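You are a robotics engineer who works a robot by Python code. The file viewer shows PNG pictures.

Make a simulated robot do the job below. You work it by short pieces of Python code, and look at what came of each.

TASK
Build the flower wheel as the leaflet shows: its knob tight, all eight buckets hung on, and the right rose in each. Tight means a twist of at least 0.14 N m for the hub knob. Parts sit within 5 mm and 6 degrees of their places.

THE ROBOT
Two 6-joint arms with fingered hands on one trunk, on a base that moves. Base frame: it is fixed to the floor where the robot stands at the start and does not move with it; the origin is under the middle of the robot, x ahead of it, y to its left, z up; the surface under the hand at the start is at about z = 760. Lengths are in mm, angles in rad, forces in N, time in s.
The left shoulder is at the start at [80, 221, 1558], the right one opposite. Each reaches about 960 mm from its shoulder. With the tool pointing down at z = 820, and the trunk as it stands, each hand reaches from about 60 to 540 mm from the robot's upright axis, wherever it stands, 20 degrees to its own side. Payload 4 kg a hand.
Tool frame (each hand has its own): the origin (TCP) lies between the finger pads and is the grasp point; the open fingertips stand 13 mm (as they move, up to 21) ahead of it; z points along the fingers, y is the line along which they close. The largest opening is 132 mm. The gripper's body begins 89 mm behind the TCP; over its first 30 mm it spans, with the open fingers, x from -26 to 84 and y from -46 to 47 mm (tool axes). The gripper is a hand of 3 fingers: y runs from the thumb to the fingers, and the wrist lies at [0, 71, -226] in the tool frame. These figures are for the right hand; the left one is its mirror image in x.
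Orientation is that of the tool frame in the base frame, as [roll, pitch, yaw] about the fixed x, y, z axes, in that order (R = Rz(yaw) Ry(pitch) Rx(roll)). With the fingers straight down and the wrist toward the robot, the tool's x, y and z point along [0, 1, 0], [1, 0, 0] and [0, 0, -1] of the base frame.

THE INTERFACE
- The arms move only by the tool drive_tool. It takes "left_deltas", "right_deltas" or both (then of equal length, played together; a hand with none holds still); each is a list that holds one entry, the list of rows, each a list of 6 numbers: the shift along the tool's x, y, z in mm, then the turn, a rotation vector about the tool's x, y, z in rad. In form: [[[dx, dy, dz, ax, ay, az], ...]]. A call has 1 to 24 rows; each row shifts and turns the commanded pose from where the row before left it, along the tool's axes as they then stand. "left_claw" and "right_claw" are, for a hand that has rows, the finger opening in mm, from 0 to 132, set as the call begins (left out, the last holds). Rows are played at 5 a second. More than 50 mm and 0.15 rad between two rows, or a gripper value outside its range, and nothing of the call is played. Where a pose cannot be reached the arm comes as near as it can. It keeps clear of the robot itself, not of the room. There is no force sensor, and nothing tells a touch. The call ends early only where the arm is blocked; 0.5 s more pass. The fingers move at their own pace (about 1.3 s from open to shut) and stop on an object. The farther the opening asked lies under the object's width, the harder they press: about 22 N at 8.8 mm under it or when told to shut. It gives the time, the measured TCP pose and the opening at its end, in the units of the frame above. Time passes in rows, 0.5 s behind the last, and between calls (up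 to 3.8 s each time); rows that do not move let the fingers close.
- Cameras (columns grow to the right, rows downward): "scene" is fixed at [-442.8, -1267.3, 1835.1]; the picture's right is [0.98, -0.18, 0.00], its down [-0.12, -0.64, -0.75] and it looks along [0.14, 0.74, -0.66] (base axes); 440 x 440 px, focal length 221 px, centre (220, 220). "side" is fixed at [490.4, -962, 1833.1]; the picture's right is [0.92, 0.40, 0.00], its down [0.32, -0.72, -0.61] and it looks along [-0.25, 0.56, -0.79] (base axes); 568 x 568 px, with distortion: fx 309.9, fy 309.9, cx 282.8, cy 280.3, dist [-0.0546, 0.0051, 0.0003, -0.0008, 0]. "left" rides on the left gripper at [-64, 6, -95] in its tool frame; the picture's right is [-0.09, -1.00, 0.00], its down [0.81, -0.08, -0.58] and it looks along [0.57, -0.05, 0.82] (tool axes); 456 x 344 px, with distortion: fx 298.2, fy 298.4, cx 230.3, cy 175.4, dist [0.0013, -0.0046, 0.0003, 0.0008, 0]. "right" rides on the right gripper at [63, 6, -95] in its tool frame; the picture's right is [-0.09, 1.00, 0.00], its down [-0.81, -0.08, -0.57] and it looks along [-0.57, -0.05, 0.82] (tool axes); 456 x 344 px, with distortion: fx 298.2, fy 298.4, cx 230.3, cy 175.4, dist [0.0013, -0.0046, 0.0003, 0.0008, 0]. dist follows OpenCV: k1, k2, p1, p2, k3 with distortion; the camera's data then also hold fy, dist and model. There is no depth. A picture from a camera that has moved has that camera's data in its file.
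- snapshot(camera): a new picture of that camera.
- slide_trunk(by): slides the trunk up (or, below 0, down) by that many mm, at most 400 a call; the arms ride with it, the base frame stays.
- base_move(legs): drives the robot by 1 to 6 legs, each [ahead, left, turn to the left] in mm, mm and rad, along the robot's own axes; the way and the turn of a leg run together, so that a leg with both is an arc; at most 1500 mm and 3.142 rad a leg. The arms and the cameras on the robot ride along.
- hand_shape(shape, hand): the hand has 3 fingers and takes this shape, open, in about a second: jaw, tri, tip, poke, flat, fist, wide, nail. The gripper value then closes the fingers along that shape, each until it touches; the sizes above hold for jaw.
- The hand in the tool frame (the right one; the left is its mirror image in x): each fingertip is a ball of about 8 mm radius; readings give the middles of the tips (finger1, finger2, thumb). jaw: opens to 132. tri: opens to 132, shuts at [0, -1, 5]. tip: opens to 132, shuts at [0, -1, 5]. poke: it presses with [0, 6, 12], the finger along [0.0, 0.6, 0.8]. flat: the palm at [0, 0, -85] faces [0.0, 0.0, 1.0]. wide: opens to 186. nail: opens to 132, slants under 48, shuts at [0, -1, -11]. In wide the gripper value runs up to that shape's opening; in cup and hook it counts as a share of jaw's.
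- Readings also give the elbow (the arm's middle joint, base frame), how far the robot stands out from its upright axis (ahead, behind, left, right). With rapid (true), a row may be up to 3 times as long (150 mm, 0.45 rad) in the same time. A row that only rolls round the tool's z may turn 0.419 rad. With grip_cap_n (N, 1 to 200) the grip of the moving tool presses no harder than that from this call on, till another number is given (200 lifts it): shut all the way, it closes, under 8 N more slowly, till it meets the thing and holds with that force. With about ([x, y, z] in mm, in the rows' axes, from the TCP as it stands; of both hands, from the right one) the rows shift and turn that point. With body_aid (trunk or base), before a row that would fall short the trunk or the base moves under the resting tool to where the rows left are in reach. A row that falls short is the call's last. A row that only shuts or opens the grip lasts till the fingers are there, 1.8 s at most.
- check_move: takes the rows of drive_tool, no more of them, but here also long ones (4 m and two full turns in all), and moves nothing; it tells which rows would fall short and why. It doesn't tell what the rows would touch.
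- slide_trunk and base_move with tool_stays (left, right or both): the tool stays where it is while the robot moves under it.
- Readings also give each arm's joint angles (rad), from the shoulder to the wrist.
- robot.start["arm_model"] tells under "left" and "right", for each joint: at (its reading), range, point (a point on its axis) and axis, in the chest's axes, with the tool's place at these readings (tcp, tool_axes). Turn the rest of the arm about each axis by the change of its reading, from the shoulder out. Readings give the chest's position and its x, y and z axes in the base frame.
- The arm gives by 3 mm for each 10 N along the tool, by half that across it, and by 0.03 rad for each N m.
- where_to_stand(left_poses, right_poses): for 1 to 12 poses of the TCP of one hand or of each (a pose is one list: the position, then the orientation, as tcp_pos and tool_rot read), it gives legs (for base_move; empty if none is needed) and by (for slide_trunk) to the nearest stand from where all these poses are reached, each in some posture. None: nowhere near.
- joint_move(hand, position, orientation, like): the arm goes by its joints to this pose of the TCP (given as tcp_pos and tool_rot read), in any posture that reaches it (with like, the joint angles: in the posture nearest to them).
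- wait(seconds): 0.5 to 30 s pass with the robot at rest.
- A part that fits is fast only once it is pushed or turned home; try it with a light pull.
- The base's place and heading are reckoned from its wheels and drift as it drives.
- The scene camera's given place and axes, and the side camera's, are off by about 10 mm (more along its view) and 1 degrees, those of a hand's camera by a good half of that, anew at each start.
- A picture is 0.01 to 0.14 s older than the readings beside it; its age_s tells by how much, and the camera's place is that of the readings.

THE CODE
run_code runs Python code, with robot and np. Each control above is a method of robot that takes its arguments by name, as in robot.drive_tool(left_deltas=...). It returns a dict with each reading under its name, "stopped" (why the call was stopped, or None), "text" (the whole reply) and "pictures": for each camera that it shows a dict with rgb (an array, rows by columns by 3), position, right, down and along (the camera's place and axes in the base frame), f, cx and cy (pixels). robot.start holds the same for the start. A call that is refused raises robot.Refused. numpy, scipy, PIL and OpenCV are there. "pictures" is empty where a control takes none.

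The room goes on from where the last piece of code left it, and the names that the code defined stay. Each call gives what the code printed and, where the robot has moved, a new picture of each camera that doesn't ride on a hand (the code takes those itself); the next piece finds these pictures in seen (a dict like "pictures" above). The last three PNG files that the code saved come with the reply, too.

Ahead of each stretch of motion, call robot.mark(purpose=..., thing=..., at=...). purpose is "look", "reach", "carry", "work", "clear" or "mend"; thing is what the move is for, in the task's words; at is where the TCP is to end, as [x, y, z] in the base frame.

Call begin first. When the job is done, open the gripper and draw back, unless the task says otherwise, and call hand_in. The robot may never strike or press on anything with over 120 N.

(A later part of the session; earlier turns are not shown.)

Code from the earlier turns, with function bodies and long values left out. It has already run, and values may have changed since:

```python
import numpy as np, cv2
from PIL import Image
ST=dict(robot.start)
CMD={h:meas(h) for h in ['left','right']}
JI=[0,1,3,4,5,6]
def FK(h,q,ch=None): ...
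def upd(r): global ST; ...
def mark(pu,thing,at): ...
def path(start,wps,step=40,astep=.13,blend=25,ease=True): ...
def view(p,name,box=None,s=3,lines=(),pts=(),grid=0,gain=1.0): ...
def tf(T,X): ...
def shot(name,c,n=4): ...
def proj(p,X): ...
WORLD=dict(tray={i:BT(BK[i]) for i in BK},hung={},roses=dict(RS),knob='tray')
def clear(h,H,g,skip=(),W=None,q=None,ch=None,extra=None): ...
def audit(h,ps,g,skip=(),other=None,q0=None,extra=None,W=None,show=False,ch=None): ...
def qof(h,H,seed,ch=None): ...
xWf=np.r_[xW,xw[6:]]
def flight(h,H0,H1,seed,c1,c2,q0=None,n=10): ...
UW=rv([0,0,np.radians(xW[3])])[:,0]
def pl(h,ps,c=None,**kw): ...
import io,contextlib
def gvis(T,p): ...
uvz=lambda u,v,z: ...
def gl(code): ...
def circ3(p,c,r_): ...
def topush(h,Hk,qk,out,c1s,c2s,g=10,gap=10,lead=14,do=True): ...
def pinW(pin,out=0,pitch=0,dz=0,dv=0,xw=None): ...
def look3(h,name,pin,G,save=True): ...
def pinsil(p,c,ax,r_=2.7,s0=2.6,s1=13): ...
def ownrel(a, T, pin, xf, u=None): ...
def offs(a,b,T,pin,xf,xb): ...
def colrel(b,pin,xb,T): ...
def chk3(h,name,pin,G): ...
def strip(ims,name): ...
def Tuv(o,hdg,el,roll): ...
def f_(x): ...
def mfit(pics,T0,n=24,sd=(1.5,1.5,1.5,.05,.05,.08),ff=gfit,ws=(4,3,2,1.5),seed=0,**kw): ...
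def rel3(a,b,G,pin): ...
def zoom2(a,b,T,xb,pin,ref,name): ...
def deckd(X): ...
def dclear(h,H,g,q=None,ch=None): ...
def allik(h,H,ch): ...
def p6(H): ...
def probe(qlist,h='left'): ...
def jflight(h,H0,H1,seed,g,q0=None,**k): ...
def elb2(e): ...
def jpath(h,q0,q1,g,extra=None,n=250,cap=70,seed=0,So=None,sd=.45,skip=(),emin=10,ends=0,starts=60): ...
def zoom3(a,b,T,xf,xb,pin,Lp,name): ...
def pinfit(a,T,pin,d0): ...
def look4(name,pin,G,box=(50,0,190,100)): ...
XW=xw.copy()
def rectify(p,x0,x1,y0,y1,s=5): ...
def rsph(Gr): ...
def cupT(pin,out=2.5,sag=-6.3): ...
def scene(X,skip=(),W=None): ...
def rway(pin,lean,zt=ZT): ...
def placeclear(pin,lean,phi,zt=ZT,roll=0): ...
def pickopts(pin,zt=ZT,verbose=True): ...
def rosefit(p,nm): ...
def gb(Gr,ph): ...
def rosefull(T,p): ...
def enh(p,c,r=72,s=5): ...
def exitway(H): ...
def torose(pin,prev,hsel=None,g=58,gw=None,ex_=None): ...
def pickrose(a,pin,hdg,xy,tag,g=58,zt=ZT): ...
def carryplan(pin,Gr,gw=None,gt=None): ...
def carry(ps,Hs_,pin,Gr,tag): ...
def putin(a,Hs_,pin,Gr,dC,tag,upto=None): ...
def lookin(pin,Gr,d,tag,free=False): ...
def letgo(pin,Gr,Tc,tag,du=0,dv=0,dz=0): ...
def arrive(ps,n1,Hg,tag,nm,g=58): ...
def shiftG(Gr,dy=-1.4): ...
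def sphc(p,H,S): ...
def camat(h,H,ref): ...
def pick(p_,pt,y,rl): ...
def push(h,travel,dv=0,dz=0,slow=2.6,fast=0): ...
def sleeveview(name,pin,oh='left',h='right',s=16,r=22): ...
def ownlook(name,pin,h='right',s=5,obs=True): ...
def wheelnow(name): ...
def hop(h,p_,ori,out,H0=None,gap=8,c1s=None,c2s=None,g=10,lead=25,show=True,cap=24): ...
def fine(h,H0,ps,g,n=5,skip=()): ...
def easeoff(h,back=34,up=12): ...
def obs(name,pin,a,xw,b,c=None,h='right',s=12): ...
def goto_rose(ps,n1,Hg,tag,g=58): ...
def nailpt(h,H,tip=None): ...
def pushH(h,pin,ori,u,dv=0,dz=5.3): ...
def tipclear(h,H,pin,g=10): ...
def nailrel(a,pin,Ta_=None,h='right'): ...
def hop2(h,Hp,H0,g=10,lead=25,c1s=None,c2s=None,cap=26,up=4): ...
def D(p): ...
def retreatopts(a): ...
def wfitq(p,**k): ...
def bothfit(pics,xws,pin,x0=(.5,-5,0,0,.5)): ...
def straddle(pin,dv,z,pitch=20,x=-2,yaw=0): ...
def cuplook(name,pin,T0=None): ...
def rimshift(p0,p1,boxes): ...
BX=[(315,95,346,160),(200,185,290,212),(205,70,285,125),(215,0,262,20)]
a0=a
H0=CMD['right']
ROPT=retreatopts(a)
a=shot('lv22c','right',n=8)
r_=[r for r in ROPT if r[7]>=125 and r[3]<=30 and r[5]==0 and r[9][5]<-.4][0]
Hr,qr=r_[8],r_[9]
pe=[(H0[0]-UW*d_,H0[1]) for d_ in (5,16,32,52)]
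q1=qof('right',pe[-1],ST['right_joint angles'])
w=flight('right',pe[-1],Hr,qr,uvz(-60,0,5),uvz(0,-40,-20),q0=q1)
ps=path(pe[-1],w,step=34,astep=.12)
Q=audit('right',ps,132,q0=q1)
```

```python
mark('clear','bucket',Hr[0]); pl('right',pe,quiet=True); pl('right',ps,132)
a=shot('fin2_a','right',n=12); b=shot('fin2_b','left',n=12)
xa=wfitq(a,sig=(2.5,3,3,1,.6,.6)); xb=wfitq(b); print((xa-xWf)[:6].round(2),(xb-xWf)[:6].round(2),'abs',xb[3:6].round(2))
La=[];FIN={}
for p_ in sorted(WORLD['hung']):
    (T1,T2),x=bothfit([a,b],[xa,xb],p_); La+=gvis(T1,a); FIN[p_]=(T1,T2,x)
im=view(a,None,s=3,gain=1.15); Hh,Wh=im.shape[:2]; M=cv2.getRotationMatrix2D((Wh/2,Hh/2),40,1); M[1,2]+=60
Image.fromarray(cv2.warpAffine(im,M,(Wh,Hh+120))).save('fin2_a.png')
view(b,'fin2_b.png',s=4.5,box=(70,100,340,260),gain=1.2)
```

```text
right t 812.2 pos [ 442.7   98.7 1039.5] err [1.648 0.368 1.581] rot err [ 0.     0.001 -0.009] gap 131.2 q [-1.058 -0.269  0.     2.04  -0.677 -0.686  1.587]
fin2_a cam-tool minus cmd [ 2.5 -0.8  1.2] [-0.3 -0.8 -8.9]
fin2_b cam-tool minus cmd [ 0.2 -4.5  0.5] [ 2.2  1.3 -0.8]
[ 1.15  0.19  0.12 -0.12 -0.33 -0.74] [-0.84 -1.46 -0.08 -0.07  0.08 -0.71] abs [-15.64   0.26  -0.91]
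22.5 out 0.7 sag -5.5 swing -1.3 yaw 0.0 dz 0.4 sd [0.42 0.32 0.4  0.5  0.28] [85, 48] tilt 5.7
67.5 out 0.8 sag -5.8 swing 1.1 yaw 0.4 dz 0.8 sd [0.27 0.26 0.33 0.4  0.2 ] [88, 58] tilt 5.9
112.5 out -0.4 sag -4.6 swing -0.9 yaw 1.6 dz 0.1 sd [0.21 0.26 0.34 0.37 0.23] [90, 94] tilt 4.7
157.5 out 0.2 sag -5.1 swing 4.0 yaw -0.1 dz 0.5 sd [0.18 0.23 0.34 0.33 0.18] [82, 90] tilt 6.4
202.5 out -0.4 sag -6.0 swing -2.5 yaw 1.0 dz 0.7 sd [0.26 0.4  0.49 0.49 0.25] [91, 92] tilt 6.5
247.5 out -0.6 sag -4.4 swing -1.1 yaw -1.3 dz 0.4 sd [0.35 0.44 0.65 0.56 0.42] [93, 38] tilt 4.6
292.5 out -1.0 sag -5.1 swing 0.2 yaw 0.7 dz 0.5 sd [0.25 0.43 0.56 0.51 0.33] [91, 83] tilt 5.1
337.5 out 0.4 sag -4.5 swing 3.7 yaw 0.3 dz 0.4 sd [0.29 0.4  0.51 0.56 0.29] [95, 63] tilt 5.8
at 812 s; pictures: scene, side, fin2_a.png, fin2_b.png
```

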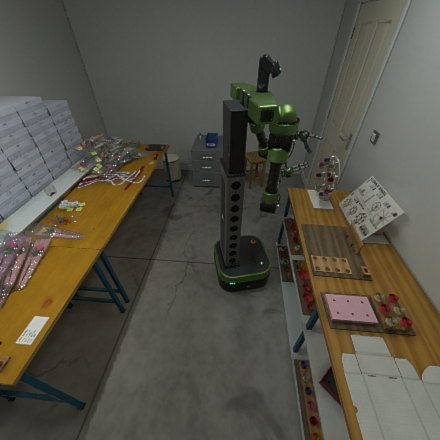

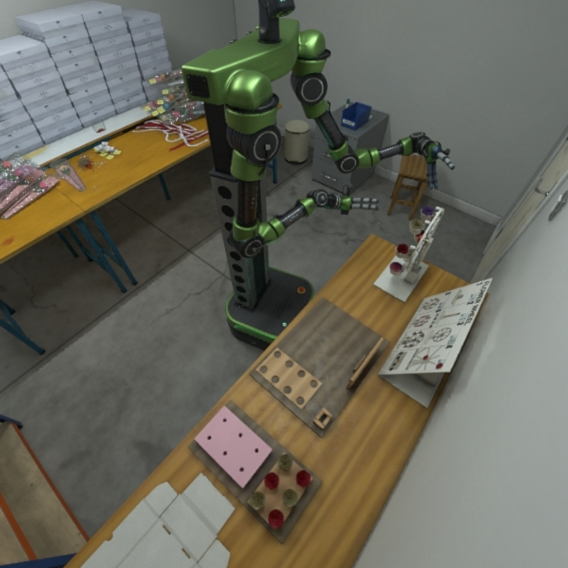

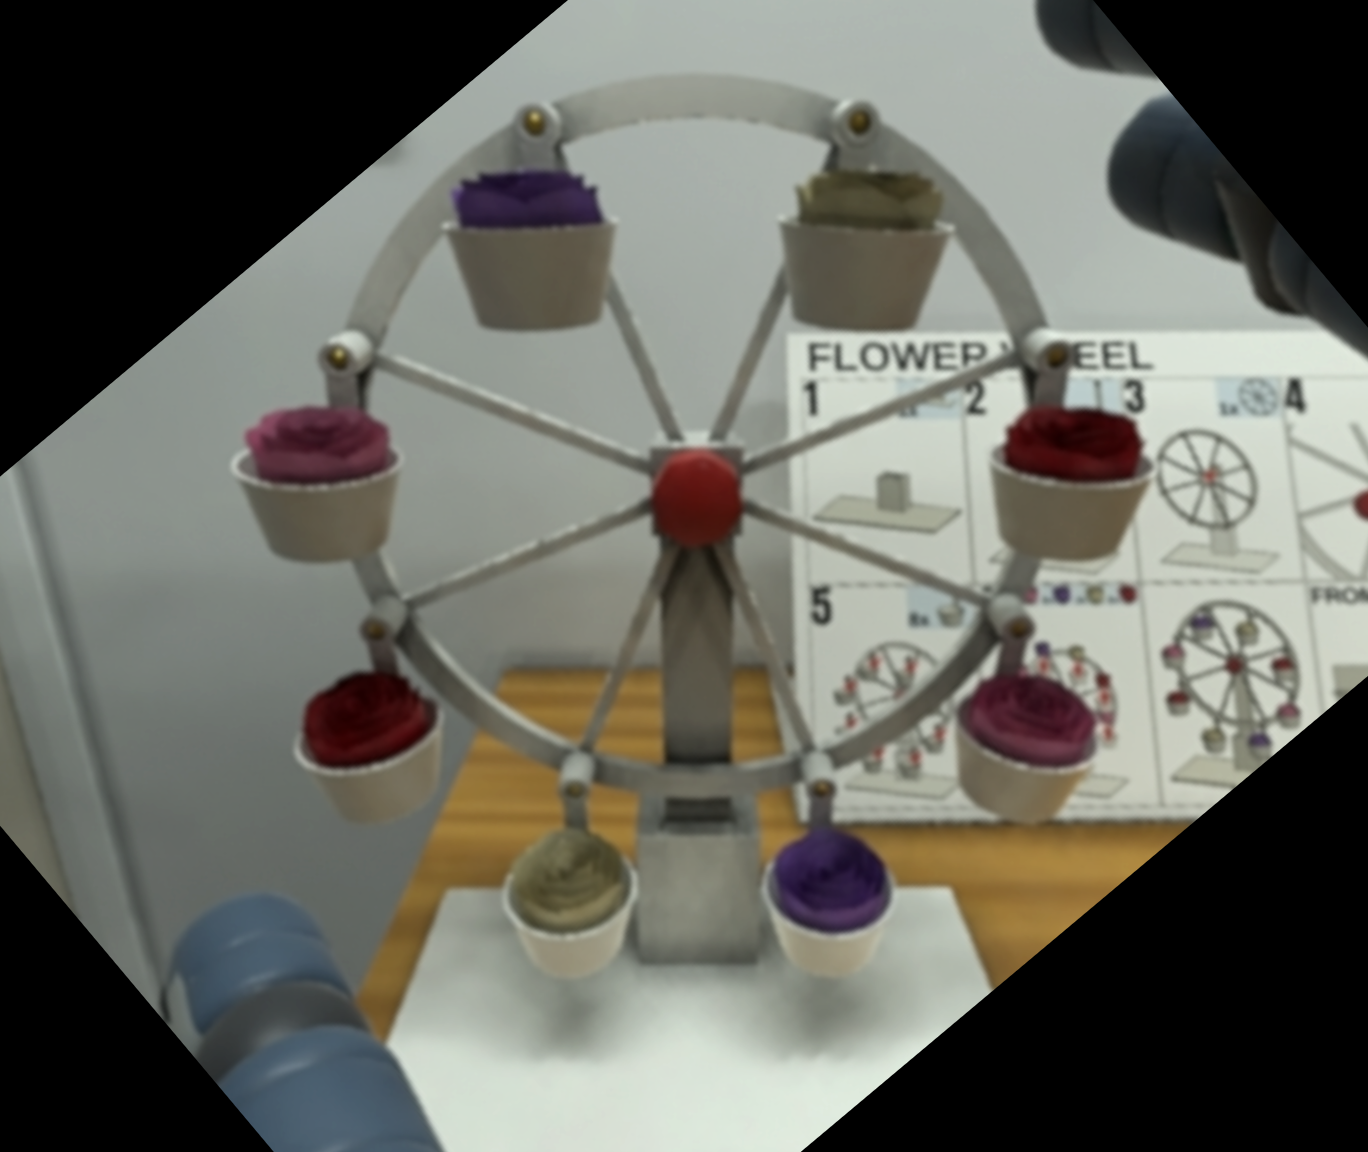

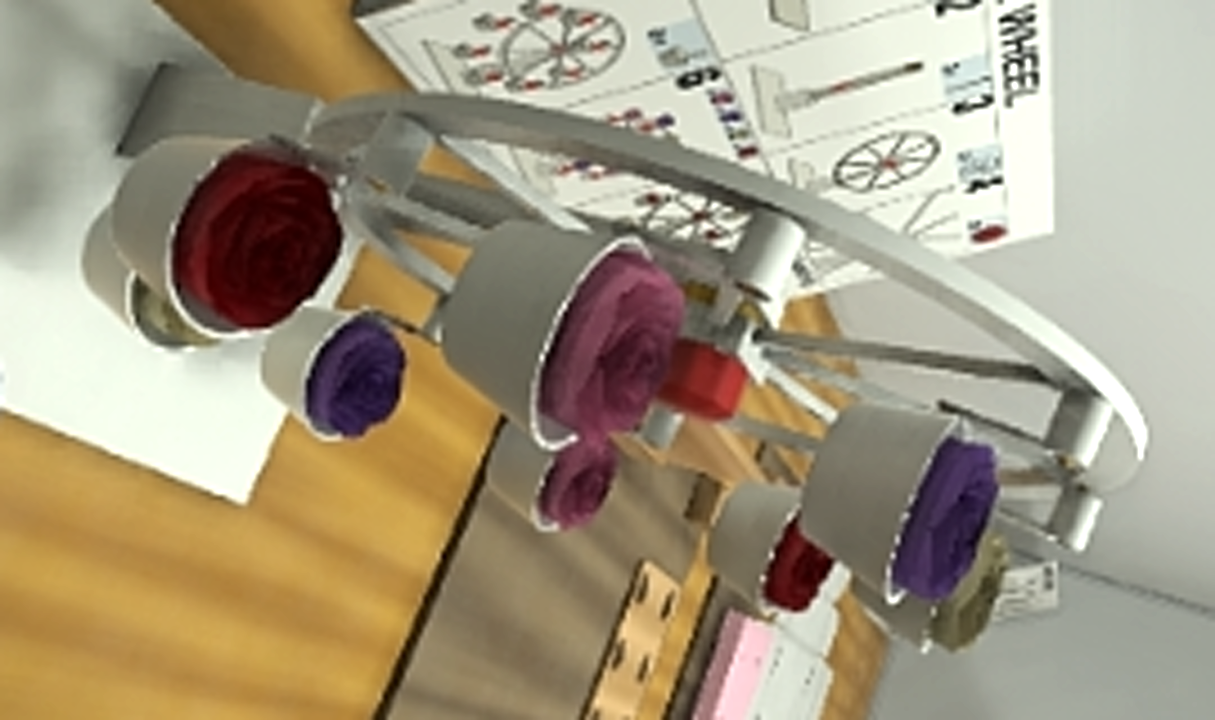

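```python
r=upd(robot.wait(seconds=8))
a2=shot('fin3_a','right',n=16); b2=shot('fin3_b','left',n=16)
def boxat(p,X,r): c=proj(p,X); return (int(c[0]-r),int(c[1]-r),int(c[0]+r),int(c[1]+r))
def sub(p0,p1,bx):
    g0=p0['rgb'].astype(np.float32).mean(2)[bx[1]:bx[3],bx[0]:bx[2]]; g1=p1['rgb'].astype(np.float32).mean(2)[bx[1]:bx[3],bx[0]:bx[2]]
    try: _,M=cv2.findTransformECC(g0,g1,np.eye(2,3,dtype=np.float32),cv2.MOTION_TRANSLATION,(3,60,1e-5),None,1); return M[:,2].round(2)
    except Exception: return None
print('hub',sub(a,a2,boxat(a,XW[:3],25)),sub(b,b2,boxat(b,XW[:3],25)))
for p_ in sorted(FIN): print(p_,'front',sub(a,a2,boxat(a,tf(FIN[p_][0],(0,0,15)),22)),'side',sub(b,b2,boxat(b,tf(FIN[p_][1],(0,0,20)),16)))
xa2=wfitq(a2,sig=(2.5,3,3,1,.6,.6)); xb2=wfitq(b2); print('abs',xa2[3:6].round(2),xb2[3:6].round(2))
import itertools
for p_ in sorted(FIN):
    xs_=[]
    for sw,sg,yw in itertools.product((-3,0,3),(-4.2,-5.8),(-1,1)):
        with contextlib.redirect_stdout(io.StringIO()): xs_.append(bothfit([a2,b2],[xa2,xb2],p_,x0=(.4,sg,sw,yw,.5))[1])
    xs_=np.array(xs_); m_=np.median(xs_,0); print(p_,'median out/sag/swing/yaw',m_[:4].round(1),'spread',xs_.std(0)[:4].round(1),'vs wheel %.1f'%np.linalg.norm([m_[1]-xb2[5],m_[2],m_[3]]),'vs vertical %.1f'%np.hypot(m_[1],m_[2]))
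```

```text
fin3_a cam-tool minus cmd [ 2.6 -1.   1. ] [ 0.3 -0.4 -8.9]
fin3_b cam-tool minus cmd [ 0.2 -4.5  0.4] [ 2.1  1.3 -0.8]
hub [ 0.15 -0.25] [ 0.   -0.03]
22.5 front [ 0.19 -0.19] side [-0.02 -0.03]
67.5 front [ 0.16 -0.3 ] side [ 0.02 -0.05]
112.5 front [ 0.05 -0.36] side [ 0.03 -0.  ]
157.5 front [-0.11 -0.41] side [0.   0.05]
202.5 front [-0.11 -0.2 ] side [0.02 0.  ]
247.5 front [ 0.03 -0.12] side [-0.01 -0.06]
292.5 front [ 0.08 -0.16] side [-0.01 -0.02]
337.5 front [ 0.22 -0.14] side [-0.   -0.02]
abs [-15.62  -0.12  -1.  ] [-15.63   0.36  -0.92]
22.5 median out/sag/swing/yaw [ 0.8 -5.5 -1.3 -0.1] spread [0.1 0.  0.1 0.2] vs wheel 4.8 vs vertical 5.7
67.5 median out/sag/swing/yaw [ 0.6 -5.6  1.   0.2] spread [0.  0.  0.1 0.1] vs wheel 4.7 vs vertical 5.6
112.5 median out/sag/swing/yaw [-0.5 -4.7 -1.2  1.3] spread [0.  0.1 0.1 0.1] vs wheel 4.2 vs vertical 4.9
157.5 median out/sag/swing/yaw [ 0.1 -5.   3.9 -0.2] spread [0.  0.  0.1 0.1] vs wheel 5.6 vs vertical 6.3
202.5 median out/sag/swing/yaw [-1.  -4.9 -3.2 -0.7] spread [0.1 0.2 0.2 0.5] vs wheel 5.1 vs vertical 5.8
247.5 median out/sag/swing/yaw [-0.7 -4.4 -1.4 -1.3] spread [0.  0.  0.3 0.2] vs wheel 3.9 vs vertical 4.6
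292.5 median out/sag/swing/yaw [-0.9 -5.1  0.2  0.7] spread [0.1 0.1 0.3 0.2] vs wheel 4.2 vs vertical 5.1
337.5 median out/sag/swing/yaw [ 0.5 -4.5  3.9  0.5] spread [0.  0.1 0.2 0.2] vs wheel 5.3 vs vertical 6.0
at 820 s; pictures: scene, side
```

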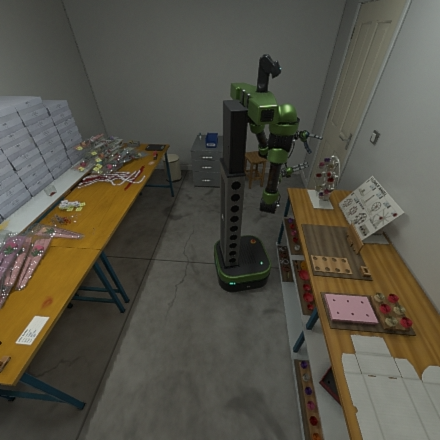

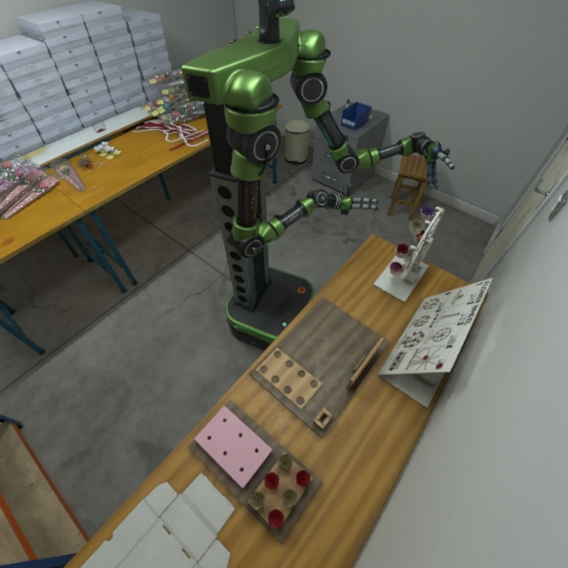

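```python
s_now=shot('end_side','side',n=8); st=robot.start['pictures']['side']['rgb']
bx=(130,170,520,560)
f_=lambda im:cv2.resize(np.ascontiguousarray(im[bx[1]:bx[3],bx[0]:bx[2]]).astype(np.uint8),None,fx=1.9,fy=1.9,interpolation=cv2.INTER_CUBIC)
Image.fromarray(np.hstack([f_(st),f_(s_now['rgb'])])).save('end_cmp.png')
print(ST['left_finger_gap'],ST['right_finger_gap'],clear('left',CMD['left'],132),clear('right',CMD['right'],132))
```

```text
131.1 131.2 (np.float64(150.402945004023), 'h157.5') (np.float64(128.59529598520928), 'h67.5')
at 820 s; pictures: end_cmp.png
```

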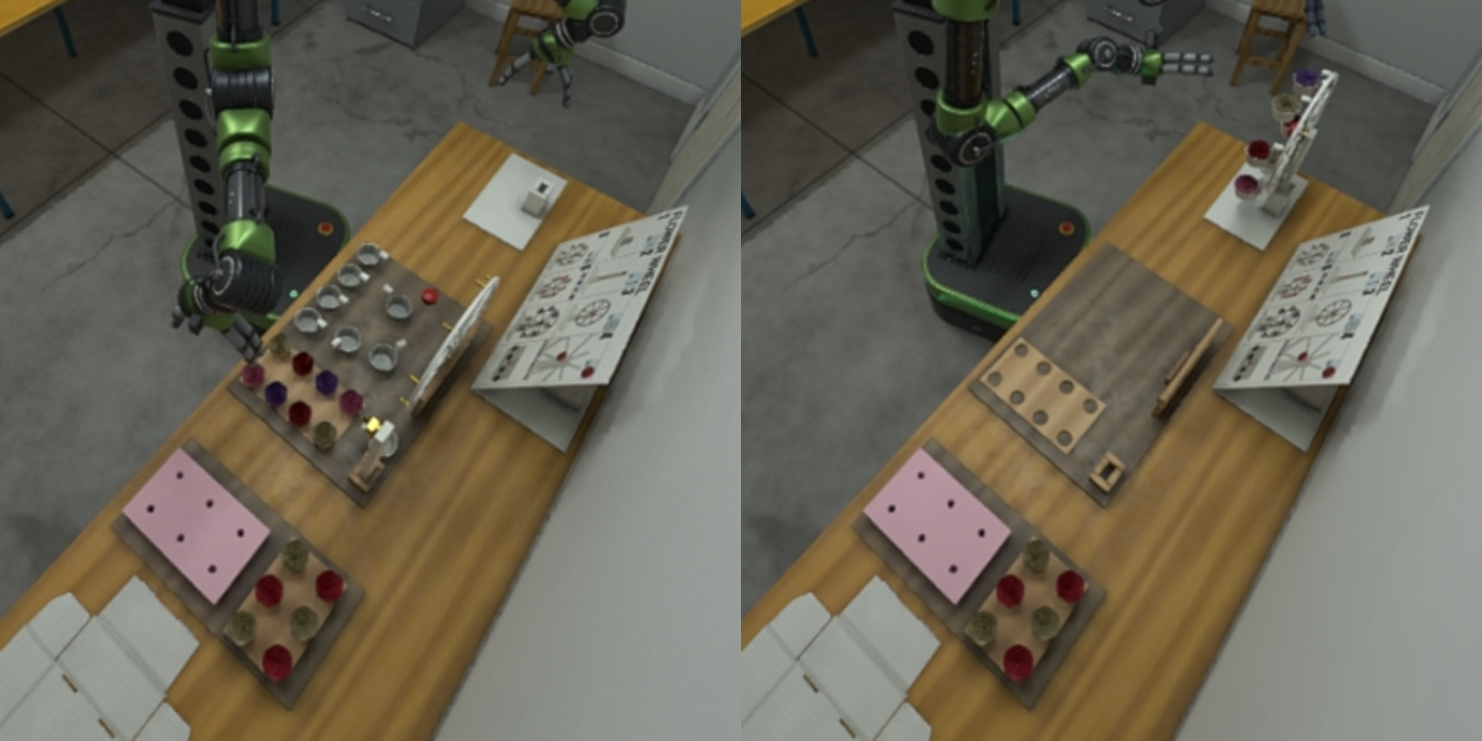

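Request:
hand_in()

```text
Handed in.
```

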